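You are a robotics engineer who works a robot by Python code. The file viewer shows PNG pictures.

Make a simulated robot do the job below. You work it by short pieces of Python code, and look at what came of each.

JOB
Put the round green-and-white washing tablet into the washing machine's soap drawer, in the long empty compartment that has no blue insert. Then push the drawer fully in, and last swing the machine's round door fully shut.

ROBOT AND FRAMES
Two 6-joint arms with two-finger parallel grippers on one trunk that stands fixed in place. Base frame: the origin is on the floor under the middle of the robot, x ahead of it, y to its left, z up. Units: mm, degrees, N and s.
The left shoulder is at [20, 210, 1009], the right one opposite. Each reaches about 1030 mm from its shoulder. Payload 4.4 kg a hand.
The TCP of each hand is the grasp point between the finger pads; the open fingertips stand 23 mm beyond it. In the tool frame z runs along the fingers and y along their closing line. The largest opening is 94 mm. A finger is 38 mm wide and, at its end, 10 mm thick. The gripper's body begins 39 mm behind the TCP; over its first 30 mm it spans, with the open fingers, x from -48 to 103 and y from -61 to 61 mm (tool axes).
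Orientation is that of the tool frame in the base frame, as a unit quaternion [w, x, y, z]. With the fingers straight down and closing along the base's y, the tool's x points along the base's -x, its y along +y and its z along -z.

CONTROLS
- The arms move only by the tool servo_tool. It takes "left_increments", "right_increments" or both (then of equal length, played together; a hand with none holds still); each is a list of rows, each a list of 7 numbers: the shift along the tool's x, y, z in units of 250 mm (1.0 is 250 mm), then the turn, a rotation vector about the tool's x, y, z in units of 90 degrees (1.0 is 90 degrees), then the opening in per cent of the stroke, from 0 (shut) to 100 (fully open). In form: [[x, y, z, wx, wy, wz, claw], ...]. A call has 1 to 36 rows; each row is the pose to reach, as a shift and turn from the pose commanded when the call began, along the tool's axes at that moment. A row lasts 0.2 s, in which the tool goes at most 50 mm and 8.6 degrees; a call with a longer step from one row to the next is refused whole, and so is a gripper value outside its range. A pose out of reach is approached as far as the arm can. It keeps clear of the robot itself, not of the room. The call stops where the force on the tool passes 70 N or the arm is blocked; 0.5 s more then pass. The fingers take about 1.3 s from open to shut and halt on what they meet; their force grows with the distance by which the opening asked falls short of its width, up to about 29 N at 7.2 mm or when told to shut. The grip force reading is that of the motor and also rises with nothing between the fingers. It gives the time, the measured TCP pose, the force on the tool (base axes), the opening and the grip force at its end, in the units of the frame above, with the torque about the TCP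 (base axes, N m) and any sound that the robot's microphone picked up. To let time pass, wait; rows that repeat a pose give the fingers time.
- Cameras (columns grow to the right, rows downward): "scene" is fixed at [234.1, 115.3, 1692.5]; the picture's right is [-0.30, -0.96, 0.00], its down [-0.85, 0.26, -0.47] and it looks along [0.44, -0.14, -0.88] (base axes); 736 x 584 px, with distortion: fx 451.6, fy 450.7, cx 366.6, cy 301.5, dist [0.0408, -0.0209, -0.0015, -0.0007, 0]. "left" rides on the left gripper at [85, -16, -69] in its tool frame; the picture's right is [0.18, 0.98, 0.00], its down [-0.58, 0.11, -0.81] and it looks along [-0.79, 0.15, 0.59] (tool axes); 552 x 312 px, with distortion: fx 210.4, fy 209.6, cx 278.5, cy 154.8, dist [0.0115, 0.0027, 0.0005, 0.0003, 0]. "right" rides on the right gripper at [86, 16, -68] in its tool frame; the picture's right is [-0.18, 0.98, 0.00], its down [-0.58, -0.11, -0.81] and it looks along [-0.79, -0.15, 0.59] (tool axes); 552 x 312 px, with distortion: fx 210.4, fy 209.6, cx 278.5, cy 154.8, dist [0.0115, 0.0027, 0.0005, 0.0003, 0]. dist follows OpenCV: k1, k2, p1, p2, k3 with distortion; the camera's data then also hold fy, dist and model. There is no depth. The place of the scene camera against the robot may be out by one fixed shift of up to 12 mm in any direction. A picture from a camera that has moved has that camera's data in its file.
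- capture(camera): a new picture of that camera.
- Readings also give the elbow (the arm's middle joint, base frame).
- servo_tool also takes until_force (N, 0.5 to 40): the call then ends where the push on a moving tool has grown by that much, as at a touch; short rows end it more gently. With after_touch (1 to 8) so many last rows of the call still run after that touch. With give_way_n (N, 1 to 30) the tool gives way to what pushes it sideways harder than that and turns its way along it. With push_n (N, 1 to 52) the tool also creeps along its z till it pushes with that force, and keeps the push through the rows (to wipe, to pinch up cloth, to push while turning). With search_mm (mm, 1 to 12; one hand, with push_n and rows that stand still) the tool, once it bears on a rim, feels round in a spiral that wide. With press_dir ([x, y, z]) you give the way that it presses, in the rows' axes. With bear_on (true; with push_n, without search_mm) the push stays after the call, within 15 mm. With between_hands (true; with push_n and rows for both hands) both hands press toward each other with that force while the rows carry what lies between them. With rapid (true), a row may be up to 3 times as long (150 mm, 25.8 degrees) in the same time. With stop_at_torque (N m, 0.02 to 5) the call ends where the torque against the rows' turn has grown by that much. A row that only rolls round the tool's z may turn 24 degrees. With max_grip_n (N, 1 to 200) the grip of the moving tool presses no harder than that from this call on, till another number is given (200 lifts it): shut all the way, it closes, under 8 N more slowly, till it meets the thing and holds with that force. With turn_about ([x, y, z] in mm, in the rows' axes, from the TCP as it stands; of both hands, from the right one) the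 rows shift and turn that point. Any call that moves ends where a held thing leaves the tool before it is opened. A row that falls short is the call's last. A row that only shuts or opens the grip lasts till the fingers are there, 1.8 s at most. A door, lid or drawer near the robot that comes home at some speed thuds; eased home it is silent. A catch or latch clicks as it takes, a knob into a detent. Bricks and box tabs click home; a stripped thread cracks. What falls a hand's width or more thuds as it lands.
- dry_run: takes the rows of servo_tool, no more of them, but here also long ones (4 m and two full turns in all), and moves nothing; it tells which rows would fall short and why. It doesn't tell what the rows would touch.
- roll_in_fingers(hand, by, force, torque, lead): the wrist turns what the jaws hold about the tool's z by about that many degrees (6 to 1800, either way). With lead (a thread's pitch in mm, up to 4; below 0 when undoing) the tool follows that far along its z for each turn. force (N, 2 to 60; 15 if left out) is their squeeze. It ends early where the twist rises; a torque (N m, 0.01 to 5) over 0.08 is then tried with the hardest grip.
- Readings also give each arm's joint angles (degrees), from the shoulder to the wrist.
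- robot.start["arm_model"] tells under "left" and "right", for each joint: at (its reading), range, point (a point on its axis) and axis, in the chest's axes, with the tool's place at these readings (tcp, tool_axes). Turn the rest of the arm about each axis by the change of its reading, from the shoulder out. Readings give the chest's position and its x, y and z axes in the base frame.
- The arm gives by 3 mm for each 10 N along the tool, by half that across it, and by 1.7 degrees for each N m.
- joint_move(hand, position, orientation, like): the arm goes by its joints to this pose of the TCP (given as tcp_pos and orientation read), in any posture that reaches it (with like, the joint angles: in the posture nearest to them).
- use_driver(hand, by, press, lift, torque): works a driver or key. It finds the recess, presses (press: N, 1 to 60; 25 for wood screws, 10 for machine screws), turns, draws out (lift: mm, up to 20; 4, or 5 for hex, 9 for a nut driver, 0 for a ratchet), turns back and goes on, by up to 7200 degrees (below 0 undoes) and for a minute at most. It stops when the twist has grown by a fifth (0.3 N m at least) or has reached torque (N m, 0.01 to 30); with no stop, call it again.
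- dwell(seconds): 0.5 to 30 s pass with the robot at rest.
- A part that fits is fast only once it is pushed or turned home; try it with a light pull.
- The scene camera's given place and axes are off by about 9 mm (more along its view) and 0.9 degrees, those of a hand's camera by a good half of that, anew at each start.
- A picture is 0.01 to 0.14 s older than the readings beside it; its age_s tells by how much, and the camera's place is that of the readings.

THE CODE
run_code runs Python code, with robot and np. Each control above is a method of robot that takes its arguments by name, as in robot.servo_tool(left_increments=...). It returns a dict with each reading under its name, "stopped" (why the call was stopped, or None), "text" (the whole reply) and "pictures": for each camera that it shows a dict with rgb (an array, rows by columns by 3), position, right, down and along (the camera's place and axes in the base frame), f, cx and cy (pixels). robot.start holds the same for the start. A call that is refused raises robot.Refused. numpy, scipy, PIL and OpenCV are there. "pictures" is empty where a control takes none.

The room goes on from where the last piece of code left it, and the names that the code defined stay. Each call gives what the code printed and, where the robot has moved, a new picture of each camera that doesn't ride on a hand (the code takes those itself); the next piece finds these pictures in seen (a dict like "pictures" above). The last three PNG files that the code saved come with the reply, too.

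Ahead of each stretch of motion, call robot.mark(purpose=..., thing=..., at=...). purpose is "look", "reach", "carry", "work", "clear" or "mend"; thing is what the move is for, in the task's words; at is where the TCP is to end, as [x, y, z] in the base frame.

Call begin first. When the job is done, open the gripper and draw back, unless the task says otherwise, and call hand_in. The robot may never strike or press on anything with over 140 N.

Request:
begin()

```text
The code runs in /workdir/runs/start0.
t: 0.0
left_tcp_pos: [682.9, 321.1, 1083.5]
left_orientation: [0.001, 0.001, 1.0, 0.0]
left_contact_force: [0.0, 0.9, -0.8]
left_ft_torque: [-0.01, -0.01, 0.03]
left_width: 94.1
left_grip_force: 0.0
left_joint angles: [-4.1, 33.9, 0.0, 80.2, -21.5, 68.8, 12.4]
left_elbow: [316.0, 314.8, 1359.9]
right_tcp_pos: [623.2, -322.5, 1068.0]
right_orientation: [0.001, 0.0, 1.0, 0.0]
right_contact_force: [0.1, -0.4, -0.1]
right_ft_torque: [0.01, 0.0, 0.05]
right_width: 93.7
right_grip_force: 0.1
right_joint angles: [-3.9, 26.9, 0.0, 95.0, -22.9, 61.5, 15.5]
right_elbow: [269.8, -327.6, 1389.1]
chest position: [0.0, 0.8, 1008.6]
chest axes: [[1.0, 0.0, 0.0], [0.0, 1.0, 0.0], [0.0, 0.0, 1.0]]
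at 0 s; pictures: scene
```

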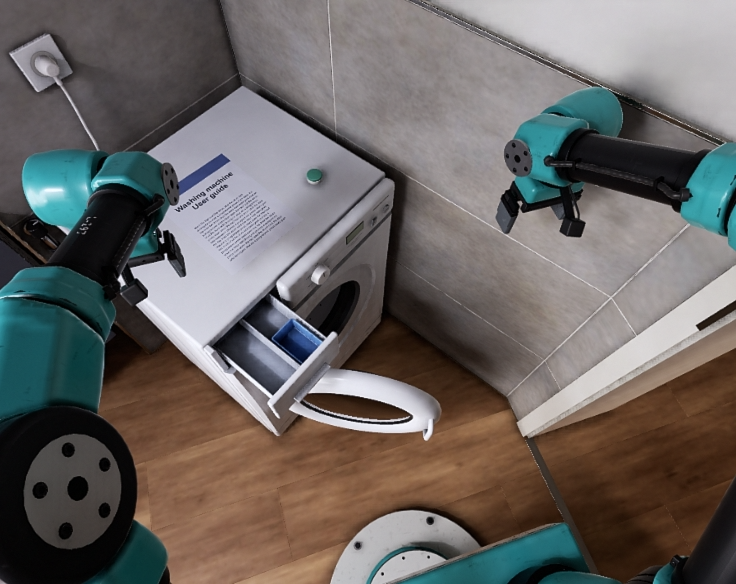

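```python
from PIL import Image
import cv2
print(robot.start.keys())
print(robot.start['arm_model'])
pics={}
for c in ['scene','left','right']:
    r=robot.capture(camera=c)
    p=r['pictures'][c]; pics[c]=p
    print(c,{k:v for k,v in p.items() if k!='rgb'})
    im=Image.fromarray(p['rgb']); im.resize((im.width*2,im.height*2),Image.LANCZOS).save(c+'.png')
print(r['text'])
```

```text
dict_keys(['stopped', 'text', 't', 'left_tcp_pos', 'left_orientation', 'left_contact_force', 'left_ft_torque', 'left_width', 'left_grip_force', 'left_joint angles', 'left_elbow', 'right_tcp_pos', 'right_orientation', 'right_contact_force', 'right_ft_torque', 'right_width', 'right_grip_force', 'right_joint angles', 'right_elbow', 'chest position', 'chest axes', 'pictures', 'arm_model'])
{'left': {'at': [-4.08, 33.89, 0.0, 80.18, -21.48, 68.78, 12.38], 'range': [[-129.0, 129.0], [-84.0, 118.0], [0.0, 0.0], [2.0, 147.0], [-164.0, 164.0], [-115.0, 115.0], [-172.0, 172.0]], 'point': [[20.0, 148.4, -167.7], [20.0, 209.6, 0.0], [98.0, 244.3, 111.3], [314.0, 315.2, 350.4], [438.6, 303.1, 343.2], [683.2, 321.4, 252.3], [683.3, 321.4, 182.3]], 'axis': [[0.0, 0.3429, 0.9394], [0.0712, 0.937, -0.342], [0.0, 0.0, 0.0], [0.0712, 0.937, -0.342], [-0.9108, 0.2009, 0.3607], [0.2152, 0.9766, -0.0006], [-0.0012, 0.0009, 1.0]], 'slides': [False, False, False, False, False, False, False], 'tcp': [683.4, 321.3, 75.3], 'tool_axes': [[-1.0, 0.0009, -0.0012], [0.0009, 1.0, -0.0009], [0.0012, -0.0009, -1.0]]}, 'right': {'at': [-3.91, 26.94, 0.0, 94.98, -22.9, 61.52, 15.54], 'range': [[-129.0, 129.0], [-84.0, 118.0], [0.0, 0.0], [2.0, 147.0], [-164.0, 164.0], [-115.0, 115.0], [-172.0, 172.0]], 'point': [[20.0, -148.4, -167.7], [20.0, -209.6, 0.0], [83.4, -248.4, 119.0], [267.8, -330.3, 379.9], [389.9, -312.9, 356.6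], [622.1, -321.6, 236.5], [622.1, -321.6, 166.5]], 'axis': [[0.0, 0.3429, -0.9394], [-0.0682, 0.9372, 0.3421], [0.0, 0.0, 0.0], [-0.0682, 0.9372, 0.3421], [0.8468, 0.2357, -0.4769], [-0.2681, 0.9634, 0.0], [-0.0001, 0.0, -1.0]], 'slides': [False, False, False, False, False, False, False], 'tcp': [622.1, -321.6, 59.5], 'tool_axes': [[-1.0, -0.0001, 0.0001], [-0.0001, 1.0, 0.0], [-0.0001, 0.0, -1.0]]}}
scene {'position': array([ 234.1,  115.3, 1692.5]), 'right': array([-0.2964, -0.9551,  0.    ]), 'down': array([-0.8451,  0.2623, -0.4658]), 'along': array([ 0.4449, -0.1381, -0.8849]), 'f': 451.6, 'cx': 366.6, 'cy': 301.5, 'fy': 450.7, 'dist': array([ 0.0408, -0.0209, -0.0015, -0.0007,  0.    ]), 'model': 'radial', 'age_s': 0.08}
left {'position': array([ 597.1,  304.4, 1151.1]), 'right': array([-0.184 ,  0.9829, -0.0016]), 'down': array([0.5805, 0.11  , 0.8068]), 'along': array([ 0.7932,  0.1476, -0.5908]), 'f': 210.4, 'cx': 278.5, 'cy': 154.8, 'fy': 209.6, 'dist': array([0.0115, 0.0027, 0.0005, 0.0003, 0.    ]), 'model': 'radial', 'age_s': 0.049}
right {'position': array([ 537.2, -305.6, 1136.6]), 'right': array([1.854e-01, 9.826e-01, 9.000e-04]), 'down': array([ 0.5819, -0.1105,  0.8058]), 'along': array([ 0.7919, -0.1488, -0.5923]), 'f': 210.4, 'cx': 278.5, 'cy': 154.8, 'fy': 209.6, 'dist': array([0.0115, 0.0027, 0.0005, 0.0003, 0.    ]), 'model': 'radial', 'age_s': 0.037}
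taken
at 0 s; pictures: scene.png, left.png, right.png
```

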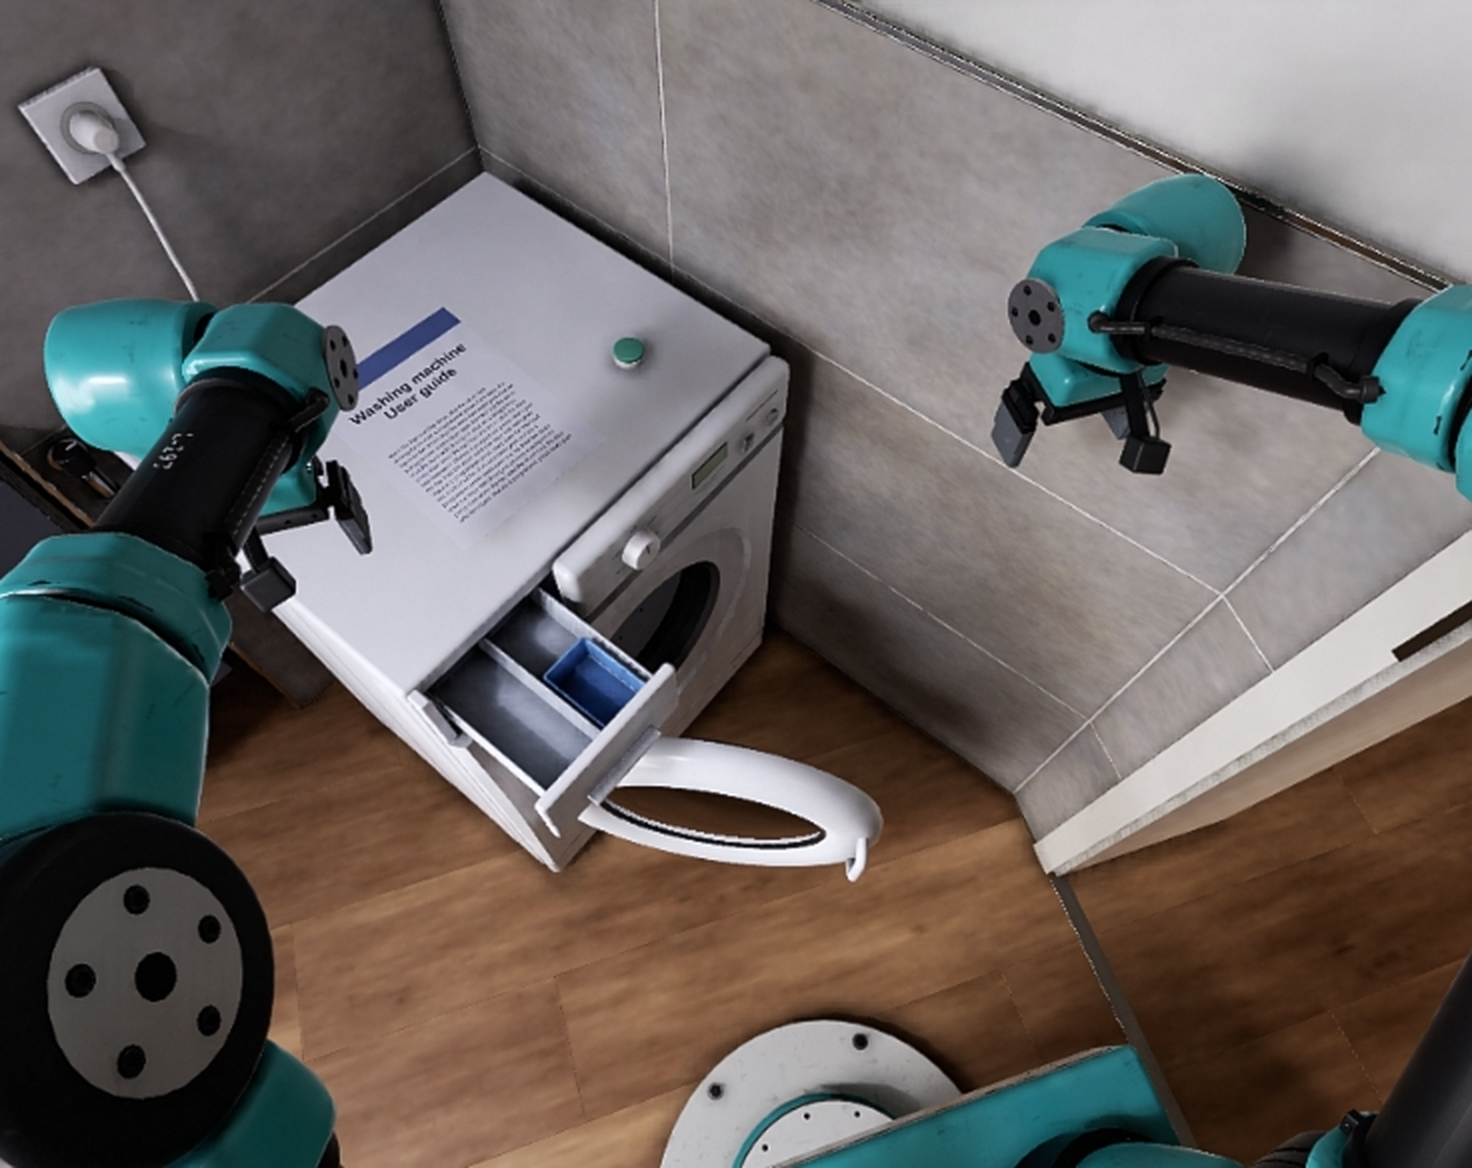

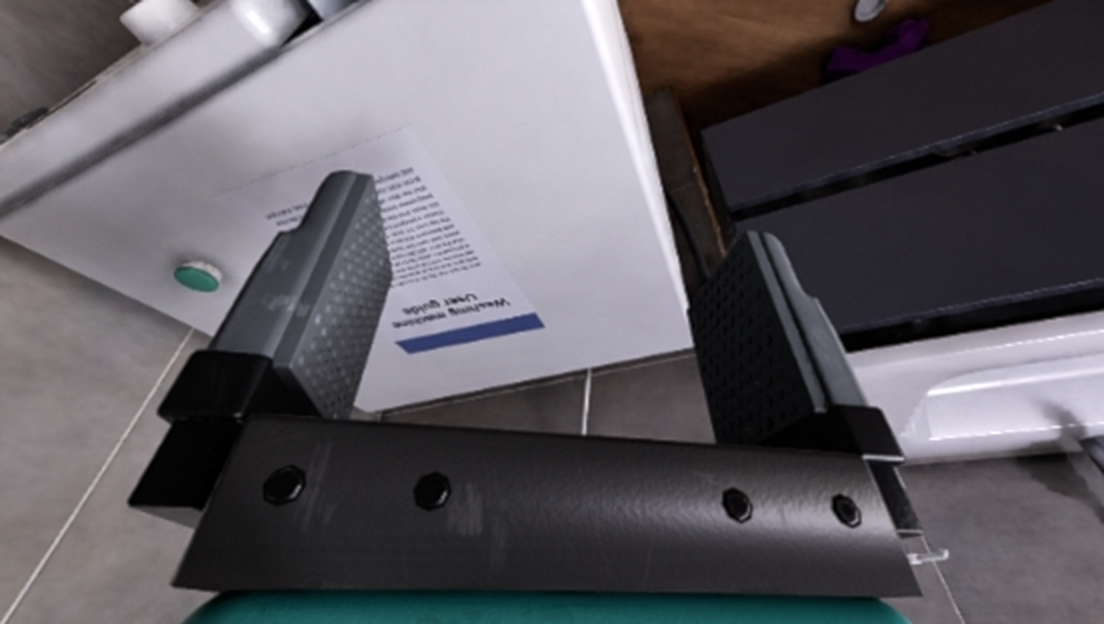

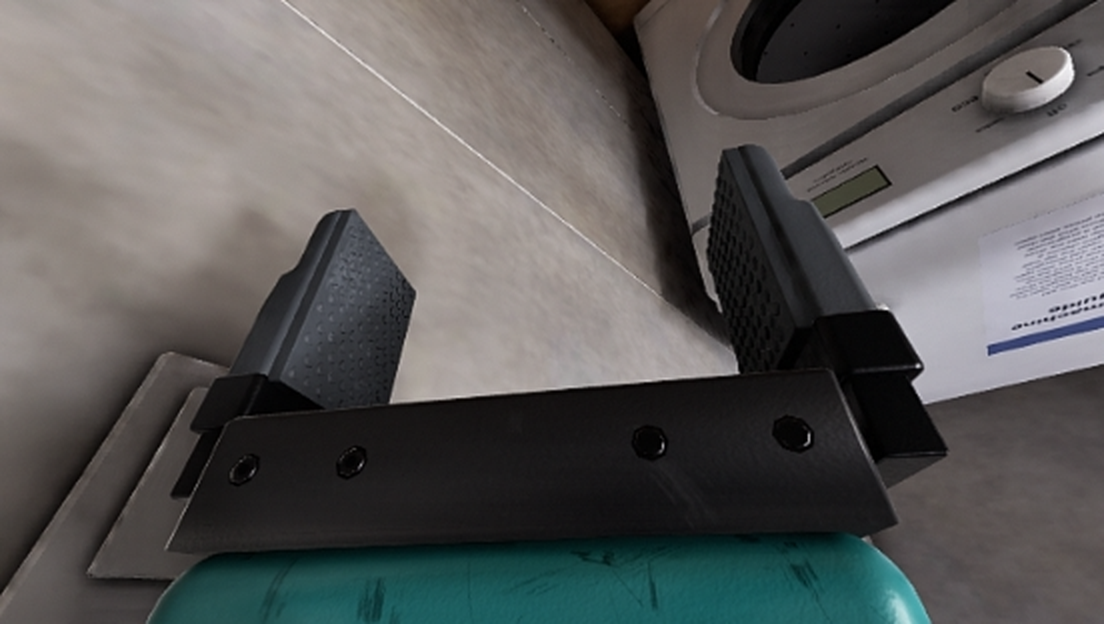

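```python
from scipy.spatial.transform import Rotation as Rot
np.set_printoptions(precision=1,suppress=True)
def KD(p): return np.array([[p['f'],0,p['cx']],[0,p['fy'],p['cy']],[0,0,1.]]),np.array(p['dist'],float)
def CR(p): return np.stack([p['right'],p['down'],p['along']],1)
def ray(p,uv):
    K,D=KD(p); x=cv2.undistortPoints(np.array([[uv]],float),K,D)[0,0]
    d=CR(p)@np.array([x[0],x[1],1.]); return np.array(p['position'],float),d/np.linalg.norm(d)
def onz(p,uv,z):
    o,d=ray(p,uv); return o+d*(z-o[2])/d[2]
def onplane(p,uv,P,n):
    o,d=ray(p,uv); return o+d*((P-o)@n)/(d@n)
def proj(p,X):
    K,D=KD(p); X=np.atleast_2d(X).astype(float); Y=(X-p['position'])@CR(p)
    return cv2.projectPoints(Y,np.zeros(3),np.zeros(3),K,D)[0][:,0]
def tri(obs):
    A=np.zeros((3,3));b=np.zeros(3);rs=[ray(p,uv) for p,uv in obs]
    for o,d in rs:
        M=np.eye(3)-np.outer(d,d);A+=M;b+=M@o
    X=np.linalg.solve(A,b)
    return X,[round(float(np.linalg.norm(np.cross(X-o,d))),1) for o,d in rs]
def zoom(p,box,s,name,grid=20,pts=None):
    from PIL import ImageDraw
    x0,y0,x1,y1=box
    im=Image.fromarray(p['rgb']).crop(box).resize(((x1-x0)*s,(y1-y0)*s),Image.BICUBIC)
    d=ImageDraw.Draw(im)
    if grid:
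        for x in range((x0//grid+1)*grid,x1,grid):
            X=(x-x0+.5)*s; d.line([X,0,X,8],fill='yellow'); d.text((X+2,8),str(x),fill='yellow')
            for y in range((y0//grid+1)*grid,y1,grid):
                Y=(y-y0+.5)*s; d.ellipse([X-1,Y-1,X+1,Y+1],fill='yellow')
        for y in range((y0//grid+1)*grid,y1,grid):
            Y=(y-y0+.5)*s; d.line([0,Y,8,Y],fill='yellow'); d.text((10,Y-4),str(y),fill='yellow')
    if pts is not None:
        for u,v in pts:
            X=(u-x0+.5)*s;Y=(v-y0+.5)*s; d.ellipse([X-2,Y-2,X+2,Y+2],fill='red')
    im.save(name)
h=lambda u,v:((u+.5)/2-.5,(v+.5)/2-.5)
S,L,R=pics['scene'],pics['left'],pics['right']
print('tablet',tri([(S,h(628,350)),(L,h(197,278))]))
print('blue a',tri([(S,h(445,307)),(L,h(408,353))]))
print('blue b',tri([(S,h(460,320)),(L,h(394,341))]))
print('knob',tri([(S,h(646,551)),(R,h(1028,74))]))
print('display',tri([(S,h(696,488)),(R,h(877,166))]))
zoom(S,(190,260,460,450),5,'a.png')
zoom(S,(220,70,420,320),5,'b.png')
zoom(L,(0,0,360,220),4,'c.png')
```

```text
tablet (array([999.2,   3.9, 872.9]), [9.6, 9.6])
blue a (array([1154.9,  197.6,  851.8]), [11.2, 11.2])
blue b (array([1122.9,  182.9,  854.6]), [12.4, 12.4])
knob (array([788.2,  50.4, 766.7]), [8.7, 8.7])
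display (array([863.6, -31.8, 761.4]), [7.0, 7.0])
at 0 s; pictures: a.png, b.png, c.png
```

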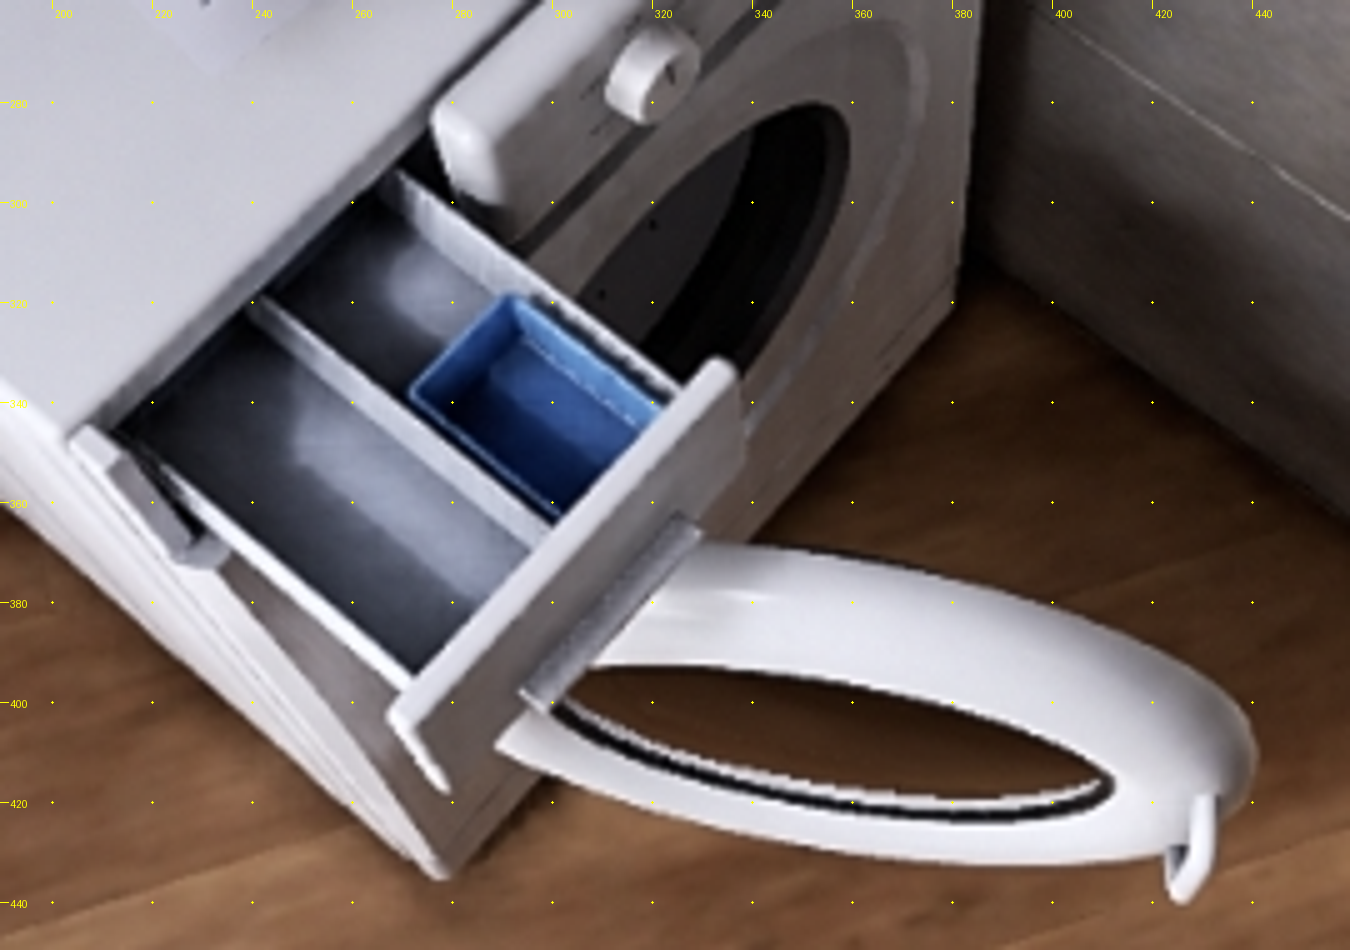

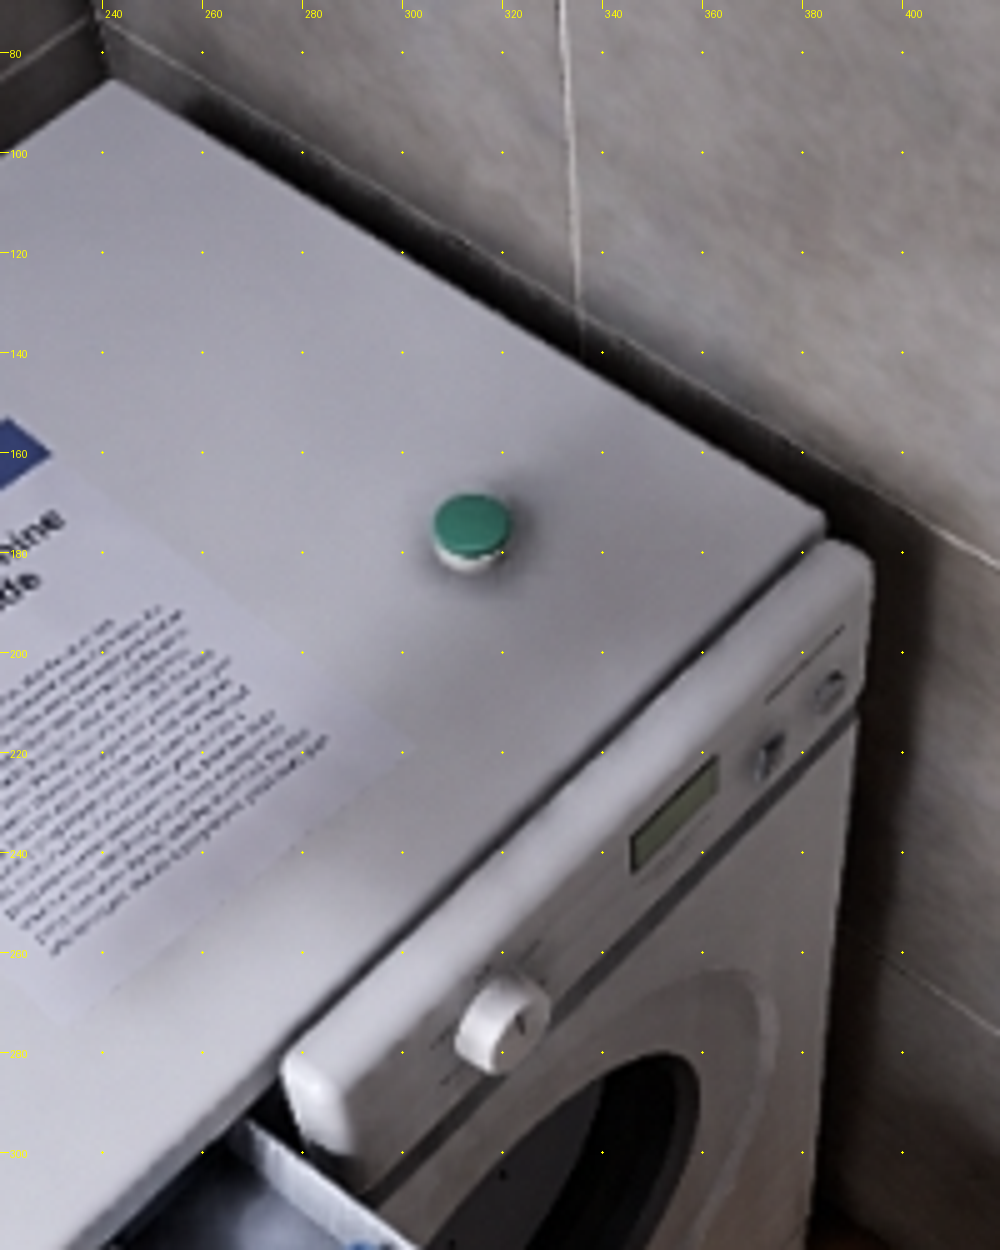

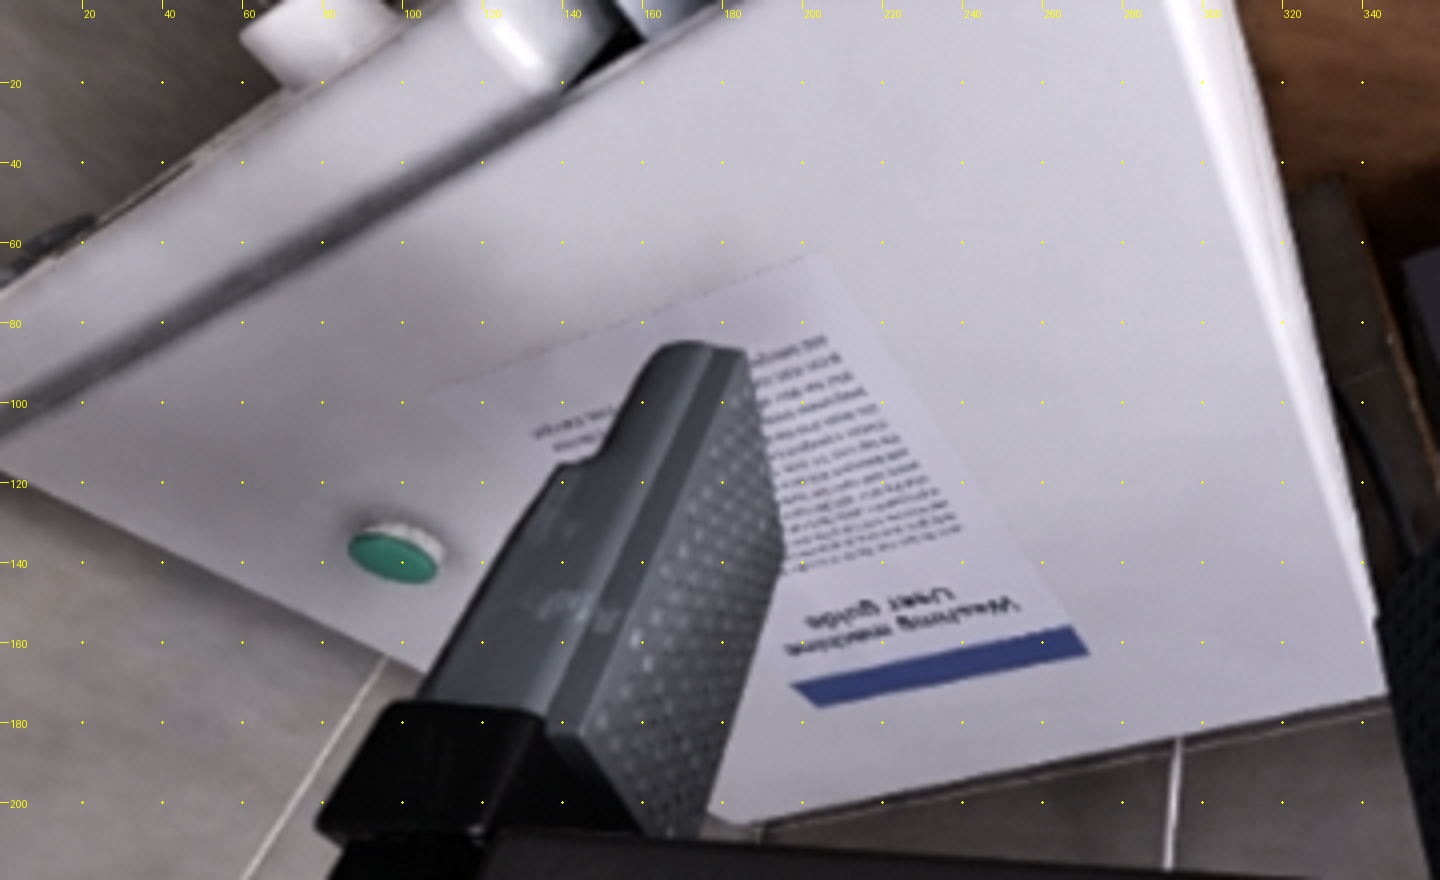

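```python
def q2R(q): return Rot.from_quat([q[1],q[2],q[3],q[0]]).as_matrix()
def R2q(M):
    x,y,z,w=Rot.from_matrix(M).as_quat(); return [w,x,y,z]
st=robot.start
tips={}
for hd in ['left','right']:
    P=np.array(st[hd+'_tcp_pos']);M=q2R(st[hd+'_orientation'])
    pts=[P+M@np.array([x,y,23]) for x in(-19,19) for y in(-57,-47,47,57)]+[pics[hd]['position']]
    tips[hd]=proj(S,np.array(pts)); print(tips[hd])
zoom(S,(100,210,210,320),9,'a.png',10,tips['left'])
zoom(S,(485,160,600,250),9,'b.png',10,tips['right'])
zoom(R,(280,0,552,220),5,'c.png')
```

```text
[[195.7 263.8]
 [189.5 265.3]
 [129.7 279.7]
 [123.2 281.3]
 [198.8 282.9]
 [192.5 284.5]
 [131.4 299.7]
 [124.7 301.3]
 [152.9 297.7]]
[[561.1 205.7]
 [556.1 207.1]
 [508.2 219.7]
 [503.  221.1]
 [571.5 221.9]
 [566.4 223.2]
 [517.6 236.4]
 [512.4 237.8]
 [574.  229.9]]
at 0 s; pictures: a.png, b.png, c.png
```

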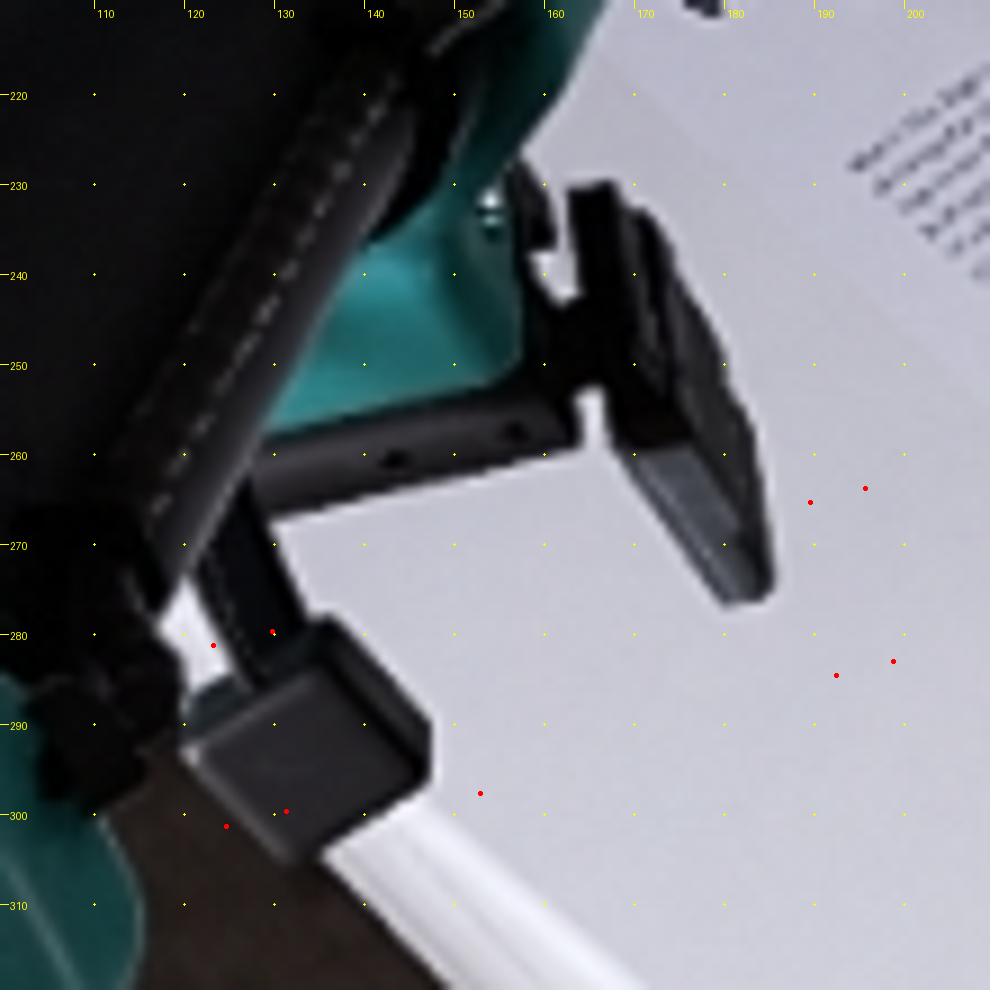

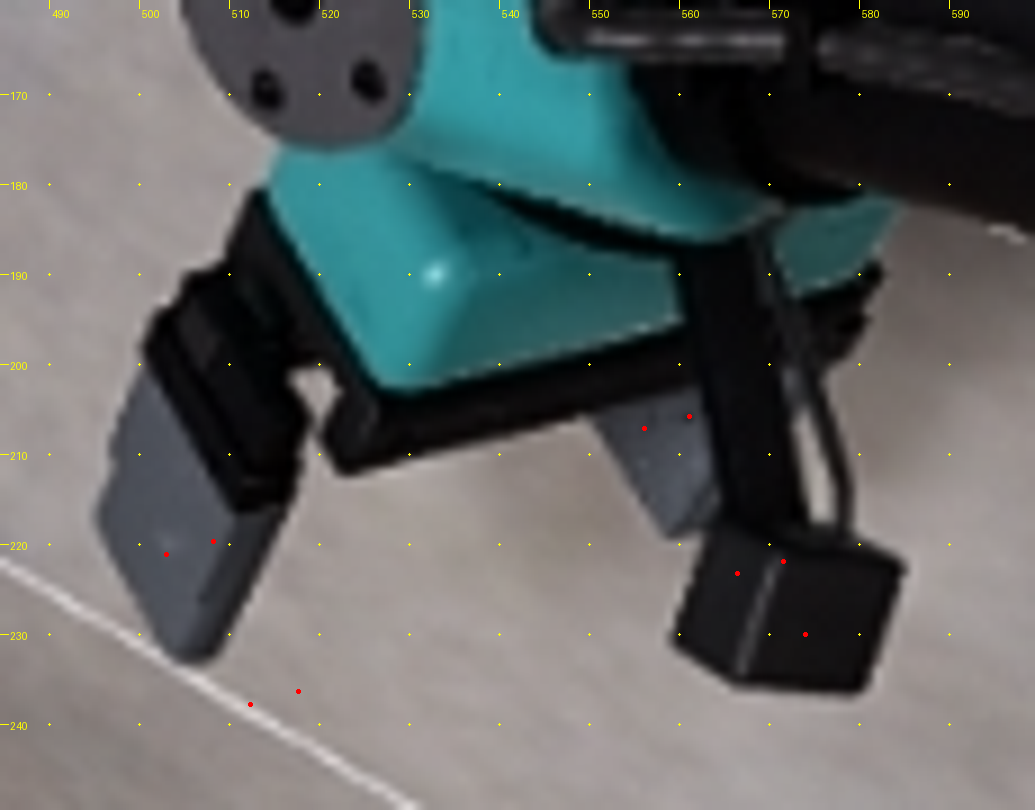

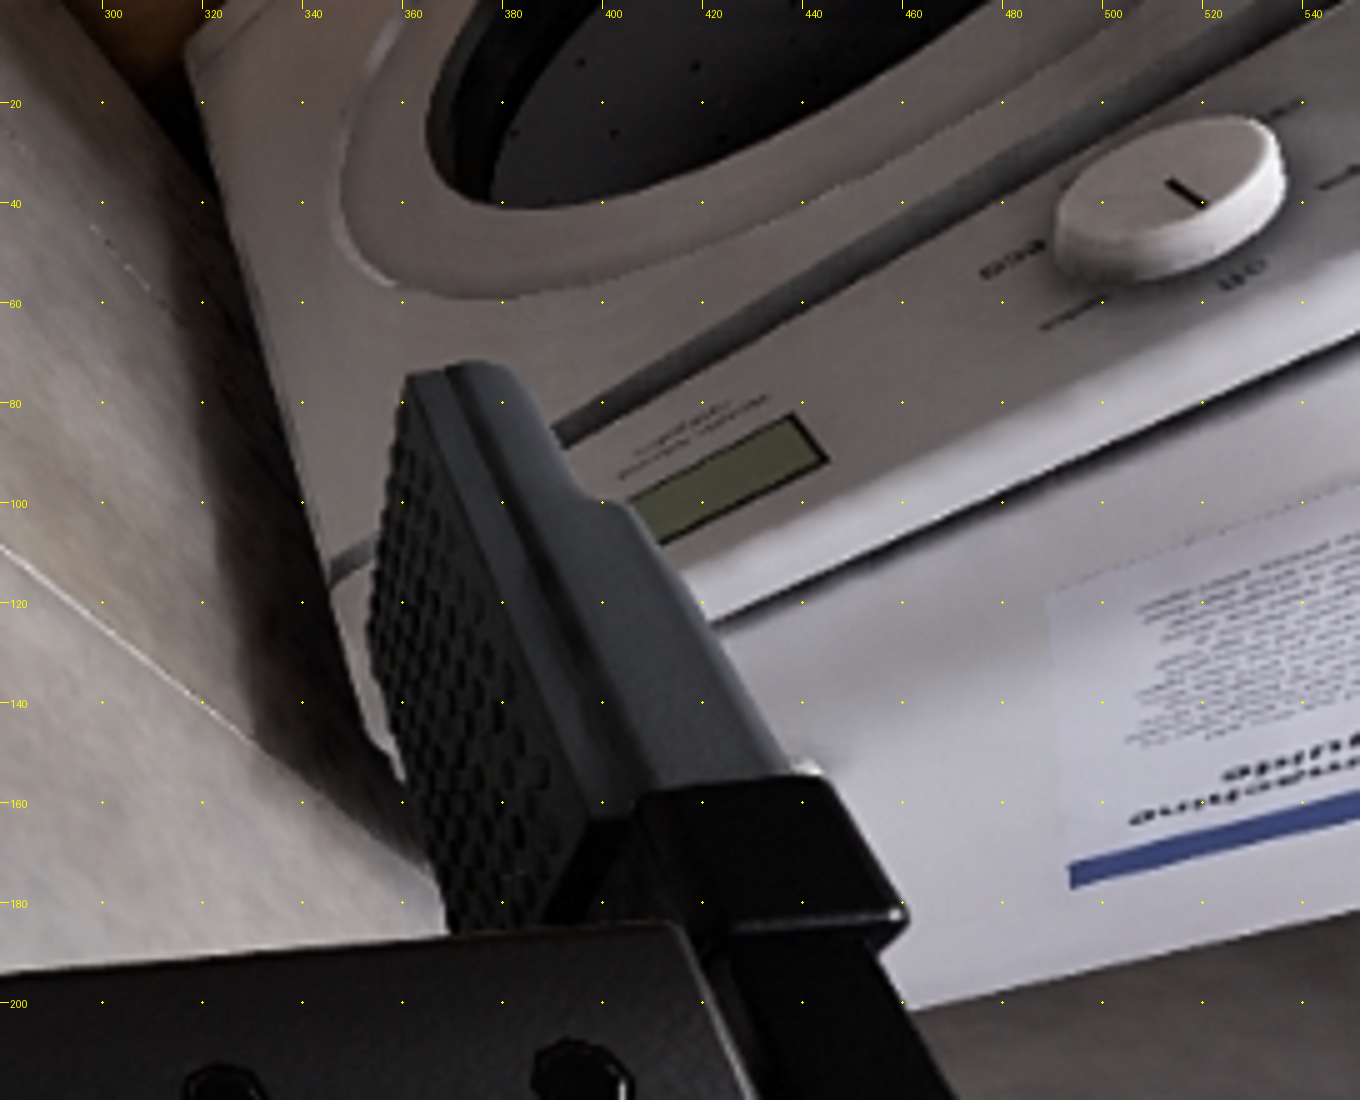

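```python
for hd,nm in [('left','a.png'),('right','b.png')]:
    P=np.array(st[hd+'_tcp_pos']);M=q2R(st[hd+'_orientation'])
    pts=[P+M@np.array([x,y,23]) for x in(-19,19) for y in(-57,-47,47,57)]
    t=proj(pics[hd],np.array(pts)); print(t)
    zoom(pics[hd],(130,50,430,230),5,nm,10,t)
zoom(S,(320,490,500,584),7,'c.png',10,proj(S,np.array([[200*np.cos(a),200*np.sin(a),0] for a in np.linspace(-2,2,30)])))
```

```text
[[183.6 128. ]
 [200.4 130. ]
 [341.1 147.4]
 [354.5 149.1]
 [169.8  73.6]
 [191.9  77.1]
 [370.3 105.5]
 [386.9 108. ]]
[[203.  148.5]
 [216.3 146.8]
 [356.2 129.6]
 [372.9 127.5]
 [171.  107.5]
 [187.5 104.9]
 [364.6  76.8]
 [386.4  73.3]]
at 0 s; pictures: a.png, b.png, c.png
```

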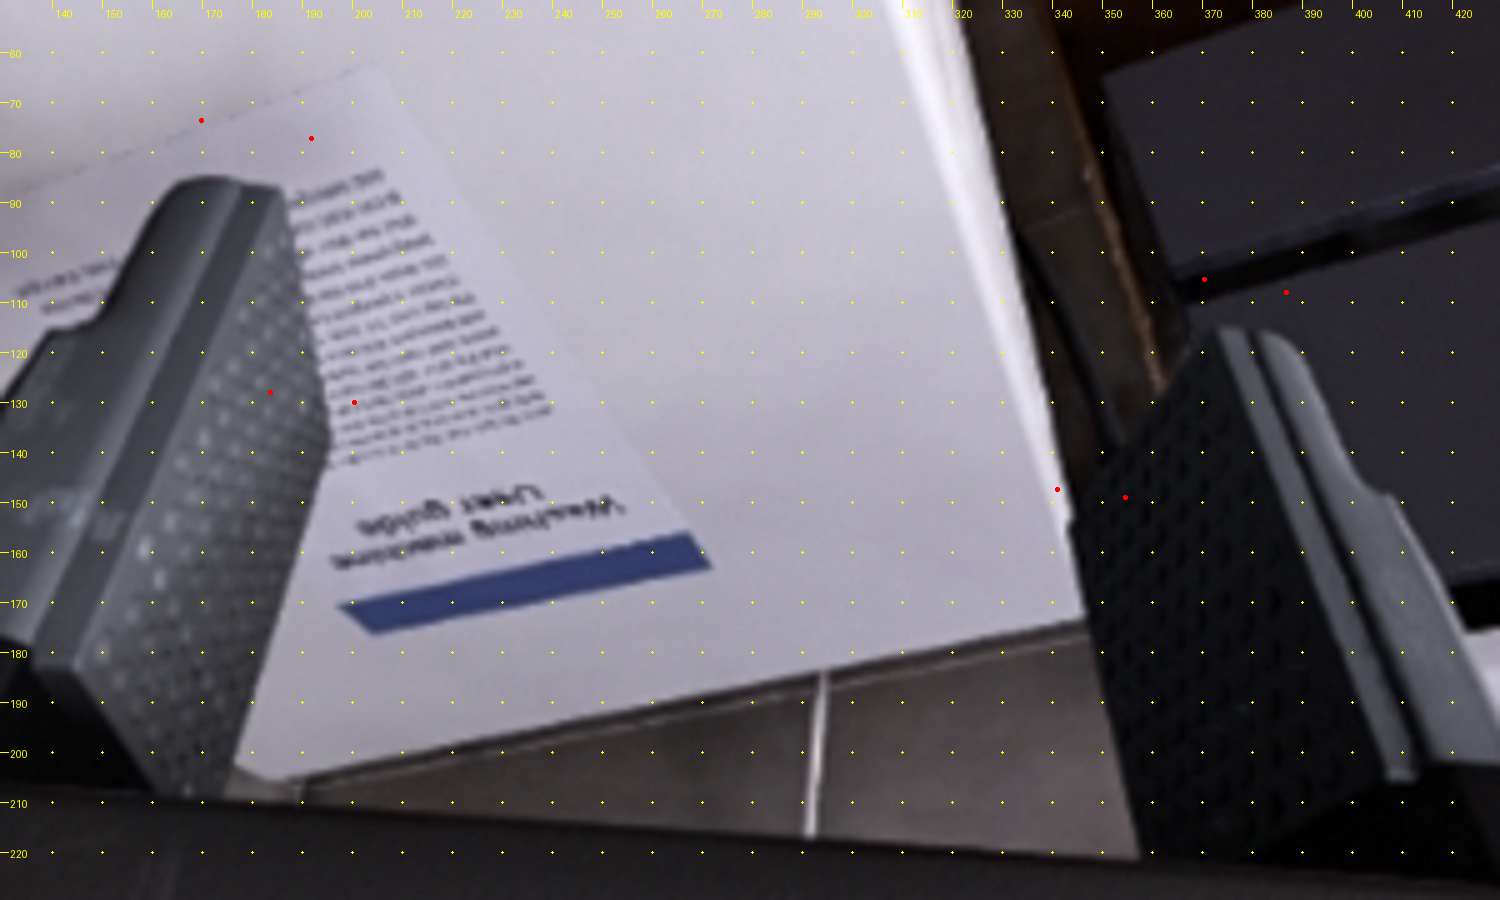

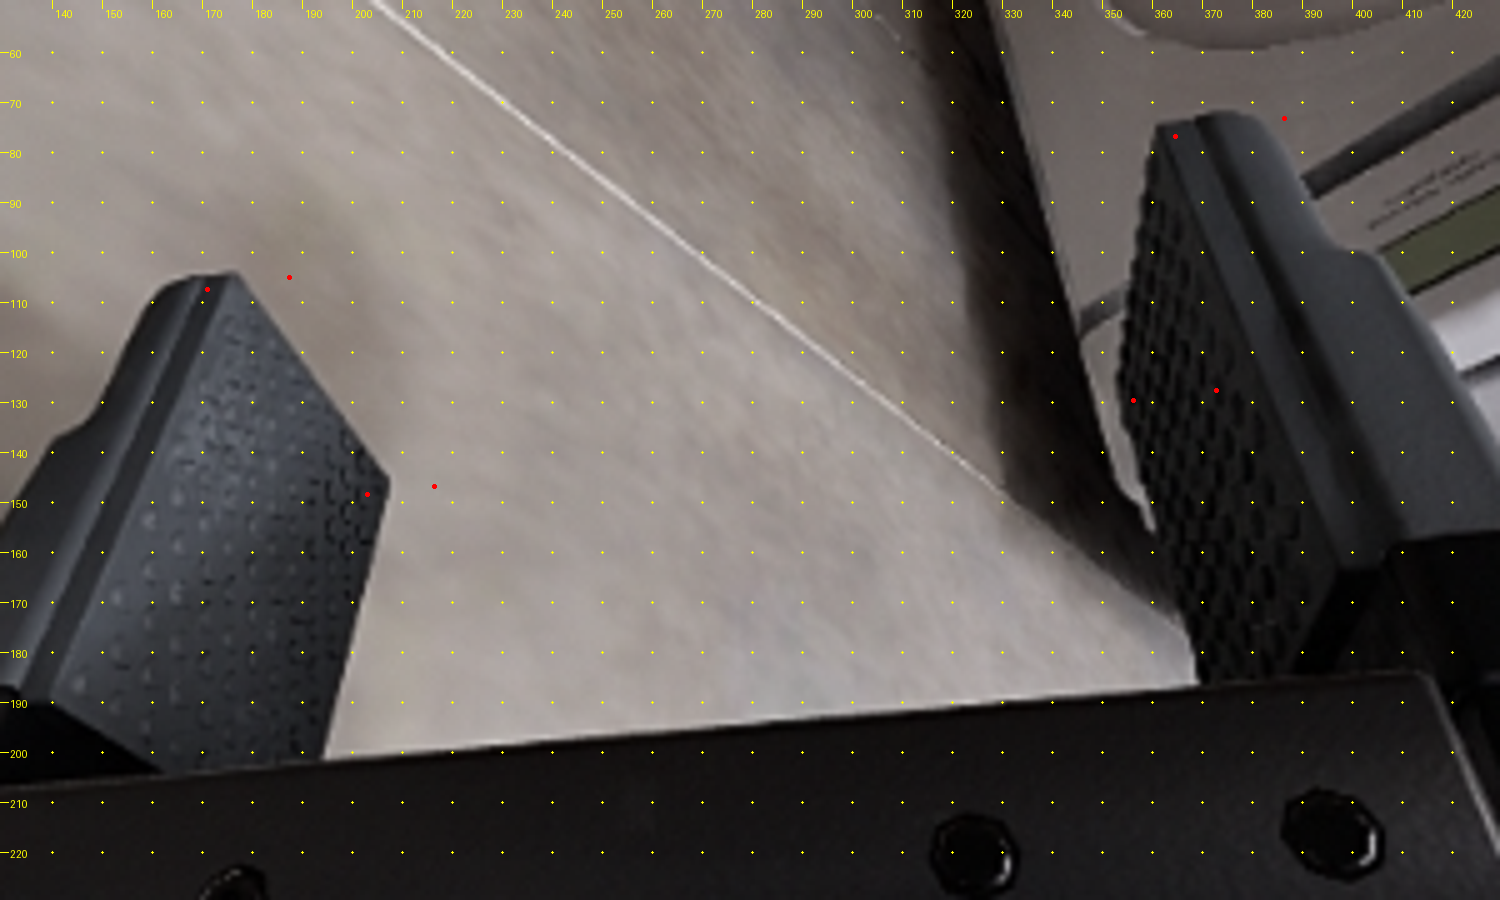

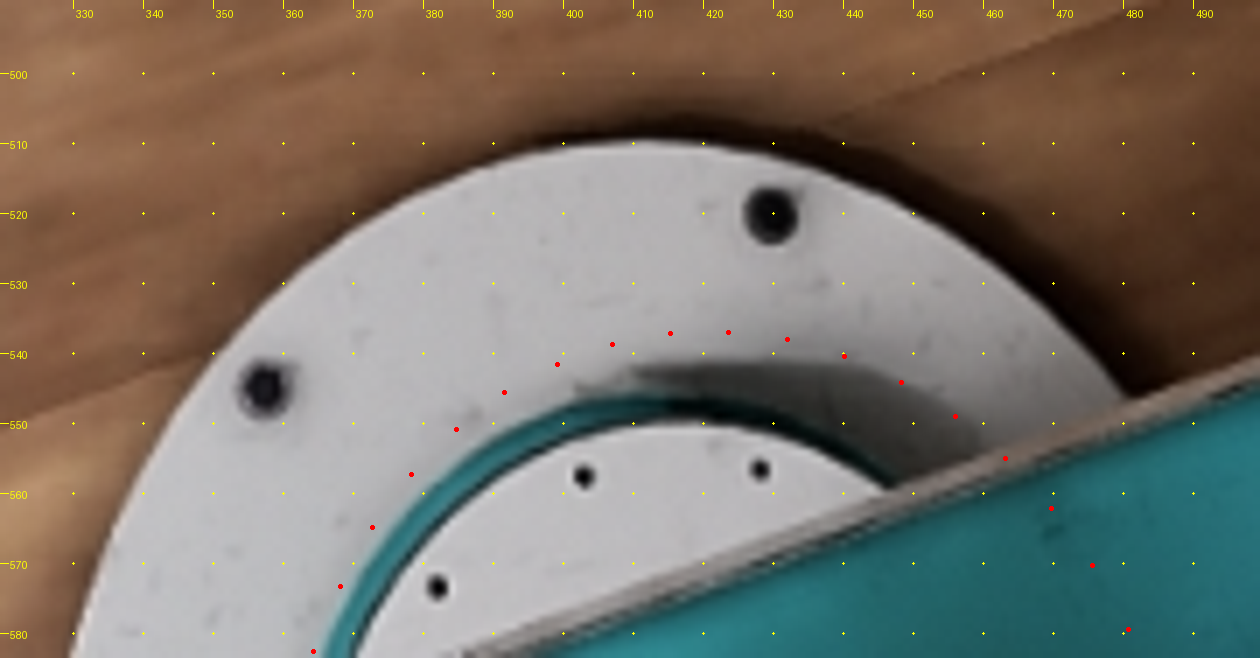

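```python
from scipy.optimize import least_squares
def corr(p,c):
    q=dict(p); M=CR(p); U,_,Vt=np.linalg.svd(M); M=U@Vt
    q['position']=np.array(p['position'])+M@c[:3]
    M2=M@Rot.from_rotvec(np.radians(c[3:6])).as_matrix()
    q['right'],q['down'],q['along']=M2.T; return q
def tp(s,hd,v): return np.array(s[hd+'_tcp_pos'])+q2R(s[hd+'_orientation'])@np.array(v,float)
V={'S':(S,0),'L':(L,1),'R':(R,2)}
known=[('S',tp(st,'left',(19,-47,23)),(180,277),1),('S',tp(st,'left',(19,-57,23)),(186,275.5),1.2),('S',tp(st,'left',(-19,-57,23)),(183.3,256.5),1.5),
('S',tp(st,'right',(19,47,23)),(508.5,232.5),1),('S',tp(st,'right',(19,57,23)),(503.3,233.9),1.2),('S',tp(st,'right',(-19,57,23)),(494.4,217.3),1.2),('S',tp(st,'right',(19,-47,23)),(558.5,219.3),1),
('L',tp(st,'left',(19,-47,23)),(186,87),1.5),('L',tp(st,'left',(-19,-47,23)),(196,138),1.5),('L',tp(st,'left',(19,47,23)),(373,114.7),1.5),('L',tp(st,'left',(-19,47,23)),(343,154.5),1.5),
('R',tp(st,'right',(19,-47,23)),(177,103.7),1.5),('R',tp(st,'right',(-19,-47,23)),(208,145.7),1.5),('R',tp(st,'right',(19,47,23)),(361,74.3),1.5),('R',tp(st,'right',(-19,47,23)),(353,127.5),1.5)]
shared={'ba':[('S',(221.3,153.2)),('L',(204,176.3)),('R',(493.5,177.3))],
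'bb':[('S',(229.8,160.2)),('L',(196.7,170.5)),('R',(493.4,172.2))],
'p1':[('S',(300.5,219.5)),('L',(104.5,98.5)),('R',(489,118.5))],
'p2':[('S',(231.5,275)),('L',(204,62.5))],
'e':[('S',(230.5,173.8)),('L',(197.8,161.8)),('R',(507.5,163.3))],
'te':[('S',(285,217)),('L',(132.5,108)),('R',(506.7,122))],
'tab':[('S',(314,174.3)),('L',(97.8,139.3))],
'knob':[('S',(323.8,274.2)),('R',(517,38.3))],
'd1':[('S',(346,244.4)),('R',(438.3,81.6))],
'd2':[('S',(345.3,236.6)),('R',(445.5,91.7))],
}
flat=['ba','bb','p1','p2','e','te']
circ=[(329.3,583.5),(339,557),(351,539.5),(370,521.5),(390,512.5),(411,509.4),(435,513),(460,526),(480.5,546.3)]
def BA():
    names=list(shared)
    x0=np.r_[np.zeros(18),850,300,np.concatenate([tri([(V[v][0],uv) for v,uv in shared[n]])[0] for n in names])]
    def res(x,pr=False):
        C=x[:18].reshape(3,6); cam={k:corr(p,C[i]) for k,(p,i) in V.items()}
        r=list(C[0]/[9,9,12,.7,.7,.7])+list(C[1]/[4,4,4,.4,.4,.4])+list(C[2]/[4,4,4,.4,.4,.4])
        for v,X,uv,s in known:
            e=(proj(cam[v],X)[0]-uv); r+=list(e/s)
            if pr: print(v,e)
        for i,n in enumerate(names):
            X=x[20+3*i:23+3*i]; es=[]
            for v,uv in shared[n]:
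                e=proj(cam[v],X)[0]-uv; r+=list(e/(1.5 if n in('p1','p2') else .6)); es.append(e)
            if n in flat: r.append((X[2]-x[18])/.5)
            if pr: print(n,X,es)
        for uv in circ: r.append((np.linalg.norm(onz(cam['S'],uv,15)[:2])-x[19])/4)
        return np.array(r)
    o=least_squares(res,x0,loss='soft_l1',f_scale=2); res(o.x,True)
    cov=np.linalg.inv(o.jac.T@o.jac); sd=np.sqrt(np.diag(cov))
    print(np.round(o.x[:18].reshape(3,6),2).tolist(),o.x[18:20],'sd',sd[:20])
    return o.x[:18].reshape(3,6),o.x[18],{n:o.x[20+3*i:23+3*i] for i,n in enumerate(names)},{n:sd[20+3*i:23+3*i] for i,n in enumerate(names)}
C,ztop,PT,SD=BA(); print(SD['tab'])
Sc=corr(S,C[0]);Lc=corr(L,C[1]);Rc=corr(R,C[2])
for n,uv in dict(br=(242.5,85),fr=(385.5,172),fl=(203,345),f1=(330,226),f2=(260,291.5)).items(): print(n,onz(Sc,uv,ztop))
```

```text
S [-0.3  0.5]
S [0.2 0.5]
S [-0.   0.2]
S [ 0.4 -0.4]
S [ 0.3 -0.4]
S [ 0.1 -0.7]
S [-0.6  0.1]
L [ 0.3 -1.3]
L [0.3 0.4]
L [-0.1 -0.4]
L [-1.  1.]
R [ 0.3 -0.9]
R [1.  0.7]
R [-0.5 -0.6]
R [-0.5  1.2]
ba [1157.3  192.7  835.4] [array([ 0., -0.]), array([ 0.1, -0.1]), array([-0., -0.])]
bb [1127.6  176.2  835.4] [array([0.1, 0.1]), array([ 0.2, -0.1]), array([-0.1,  0.2])]
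p1 [900.2  45.2 835.4] [array([ 2.2, -0.7]), array([ 1. , -0.3]), array([ 0.4, -0.1])]
p2 [795.2 226.2 835.4] [array([ 0.9, -0.1]), array([ 0.6, -0. ])]
e [1083.7  182.7  835.3] [array([-0.2, -0.1]), array([-0.3,  0.1]), array([ 0. , -0.1])]
te [917.   83.5 835.3] [array([-0., -0.]), array([-0.1,  0.3]), array([ 0.1, -0.2])]
tab [1013.9  -11.8  847.2] [array([0. , 0.1]), array([0. , 0.1])]
knob [767.5  32.6 791.1] [array([-0. , -0.2]), array([-0. , -0.1])]
d1 [841.9 -41.3 775.9] [array([0. , 0.1]), array([0. , 0.1])]
d2 [843.3 -40.9 805.9] [array([0. , 0.2]), array([-0. ,  0.2])]
[[10.0, 5.14, 6.09, -0.26, 0.54, -0.43], [0.14, -6.12, 4.63, -0.2, 0.24, -0.01], [2.93, -0.1, 4.0, -0.08, 0.31, -0.02]] [835.4 272.5] sd [4.2 3.3 1.9 0.2 0.3 0.1 0.8 0.7 1.  0.2 0.3 0.2 0.8 0.8 1.  0.3 0.3 0.2
 3.  3.2]
[4.4 2.3 4. ]
br [1394.5   96.3  835.4]
fr [ 982.5 -185.3  835.4]
fl [649.3 308.6 835.4]
f1 [862.2 -10.4 835.4]
f2 [737.6 177.2 835.4]
at 0 s; pictures: none, as the robot has not moved
```

```python
th=np.radians(34.0); N=np.array([np.cos(th),np.sin(th),0]); A=np.array([np.sin(th),-np.cos(th),0]); Z=np.array([0,0,1.])
O=np.array([649.3,308.6,0])
def m(X): X=np.asarray(X)-O; return np.stack([X@A,X@N,X[...,2]],-1)
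def w(a,n,z): return O+a*A+n*N+z*Z
for k in PT: print(k,m(PT[k]))
print('robot',m([0,0,0]),m([20,210,1009]),m([20,-210,1009]),m(st['left_tcp_pos']),m(st['right_tcp_pos']))
print('floor',m(onz(Sc,(278,435.5),10)),m(onz(Sc,(381,321),10)))
for uv in [(390,315),(450,358),(508,396),(518,422),(526,437),(570,530)]: print('wall foot',m(onz(Sc,uv,0)),onz(Sc,uv,0))
for z in (800,810,820,830):
    print(z)
    for n,uv in dict(frontTL=(267,403),frontTLb=(269,400),frontTR=(337,333),frontTRb=(333,331),Lwall_f=(272,395),Lwall_b=(225,357),div_b=(242,319),div_f=(299,363),Rwall_b=(269,294),Rwall_f=(326,338)).items(): print('  ',n,m(onz(Sc,uv,z)))
zoom(S,(195,270,345,430),8,'a.png',10)
zoom(S,(280,350,450,450),8,'b.png',10)
zoom(S,(280,200,400,380),7,'c.png',10)
```

```text
ba [380.2 356.3 835.4]
bb [377.3 322.5 835.4]
p1 [358.7  60.7 835.4]
p2 [149.9  74.8 835.4]
e [347.3 289.7 835.3]
te [336.3  96.  835.3]
tab [469.5 123.1 847.2]
knob [294.9 -56.3 791.1]
d1 [397.8 -36.  775.9]
d2 [398.2 -34.6 805.9]
robot [-107.2 -710.9    0. ] [-270.2 -576.8 1009. ] [  78.  -811.7 1009. ] [   8.4   34.8 1083.5] [ 508.6 -374.5 1068. ]
floor [ -1.9 -24.7  10. ] [591.2 -31.5  10. ]
wall foot [640.3 -40.9   0. ] [ 973.4 -245.1    0. ]
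wall foot [ 640.3 -339.9    0. ] [ 725.5 -412.3    0. ]
wall foot [ 652.1 -595.8    0. ] [ 520.  -565.2    0. ]
wall foot [ 590.4 -674.4    0. ] [ 420.4 -558.     0. ]
wall foot [ 561.5 -724.     0. ] [ 363.1 -561.7    0. ]
wall foot [ 388.5 -985.5    0. ] [  49.6 -564.5    0. ]
800
   frontTL [  -1.3 -170.2  800. ]
   frontTLb [   5.4 -169.   800. ]
   frontTR [ 199.2 -179.   800. ]
   frontTRb [ 197.4 -169.3  800. ]
   Lwall_f [  16.3 -166.5  800. ]
   Lwall_b [ 13.  -35.6 800. ]
   div_b [ 95.4   0.5 800. ]
   div_f [  99.  -162.3  800. ]
   Rwall_b [175.8  -0.9 800. ]
   Rwall_f [ 175.8 -168.5  800. ]
810
   frontTL [  -2.  -173.5  810. ]
   frontTLb [   4.6 -172.3  810. ]
   frontTR [ 196.2 -182.2  810. ]
   frontTRb [ 194.4 -172.6  810. ]
   Lwall_f [  15.4 -169.9  810. ]
   Lwall_b [ 12.1 -40.4 810. ]
   div_b [ 93.6  -4.7 810. ]
   div_f [  97.1 -165.7  810. ]
   Rwall_b [173.   -6.1 810. ]
   Rwall_f [ 173.  -171.8  810. ]
820
   frontTL [  -2.8 -176.8  820. ]
   frontTLb [   3.8 -175.6  820. ]
   frontTR [ 193.2 -185.4  820. ]
   frontTRb [ 191.4 -175.9  820. ]
   Lwall_f [  14.4 -173.2  820. ]
   Lwall_b [ 11.2 -45.2 820. ]
   div_b [ 91.7  -9.9 820. ]
   div_f [  95.2 -169.1  820. ]
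   Rwall_b [170.3 -11.3 820. ]
   Rwall_f [ 170.3 -175.1  820. ]
830
   frontTL [  -3.5 -180.1  830. ]
   frontTLb [   3.  -178.9  830. ]
   frontTR [ 190.2 -188.5  830. ]
   frontTRb [ 188.4 -179.2  830. ]
   Lwall_f [  13.5 -176.5  830. ]
   Lwall_b [ 10.3 -50.  830. ]
   div_b [ 89.9 -15.2 830. ]
   div_f [  93.3 -172.4  830. ]
   Rwall_b [167.5 -16.5 830. ]
   Rwall_f [ 167.6 -178.4  830. ]
at 0 s; pictures: a.png, b.png, c.png
```

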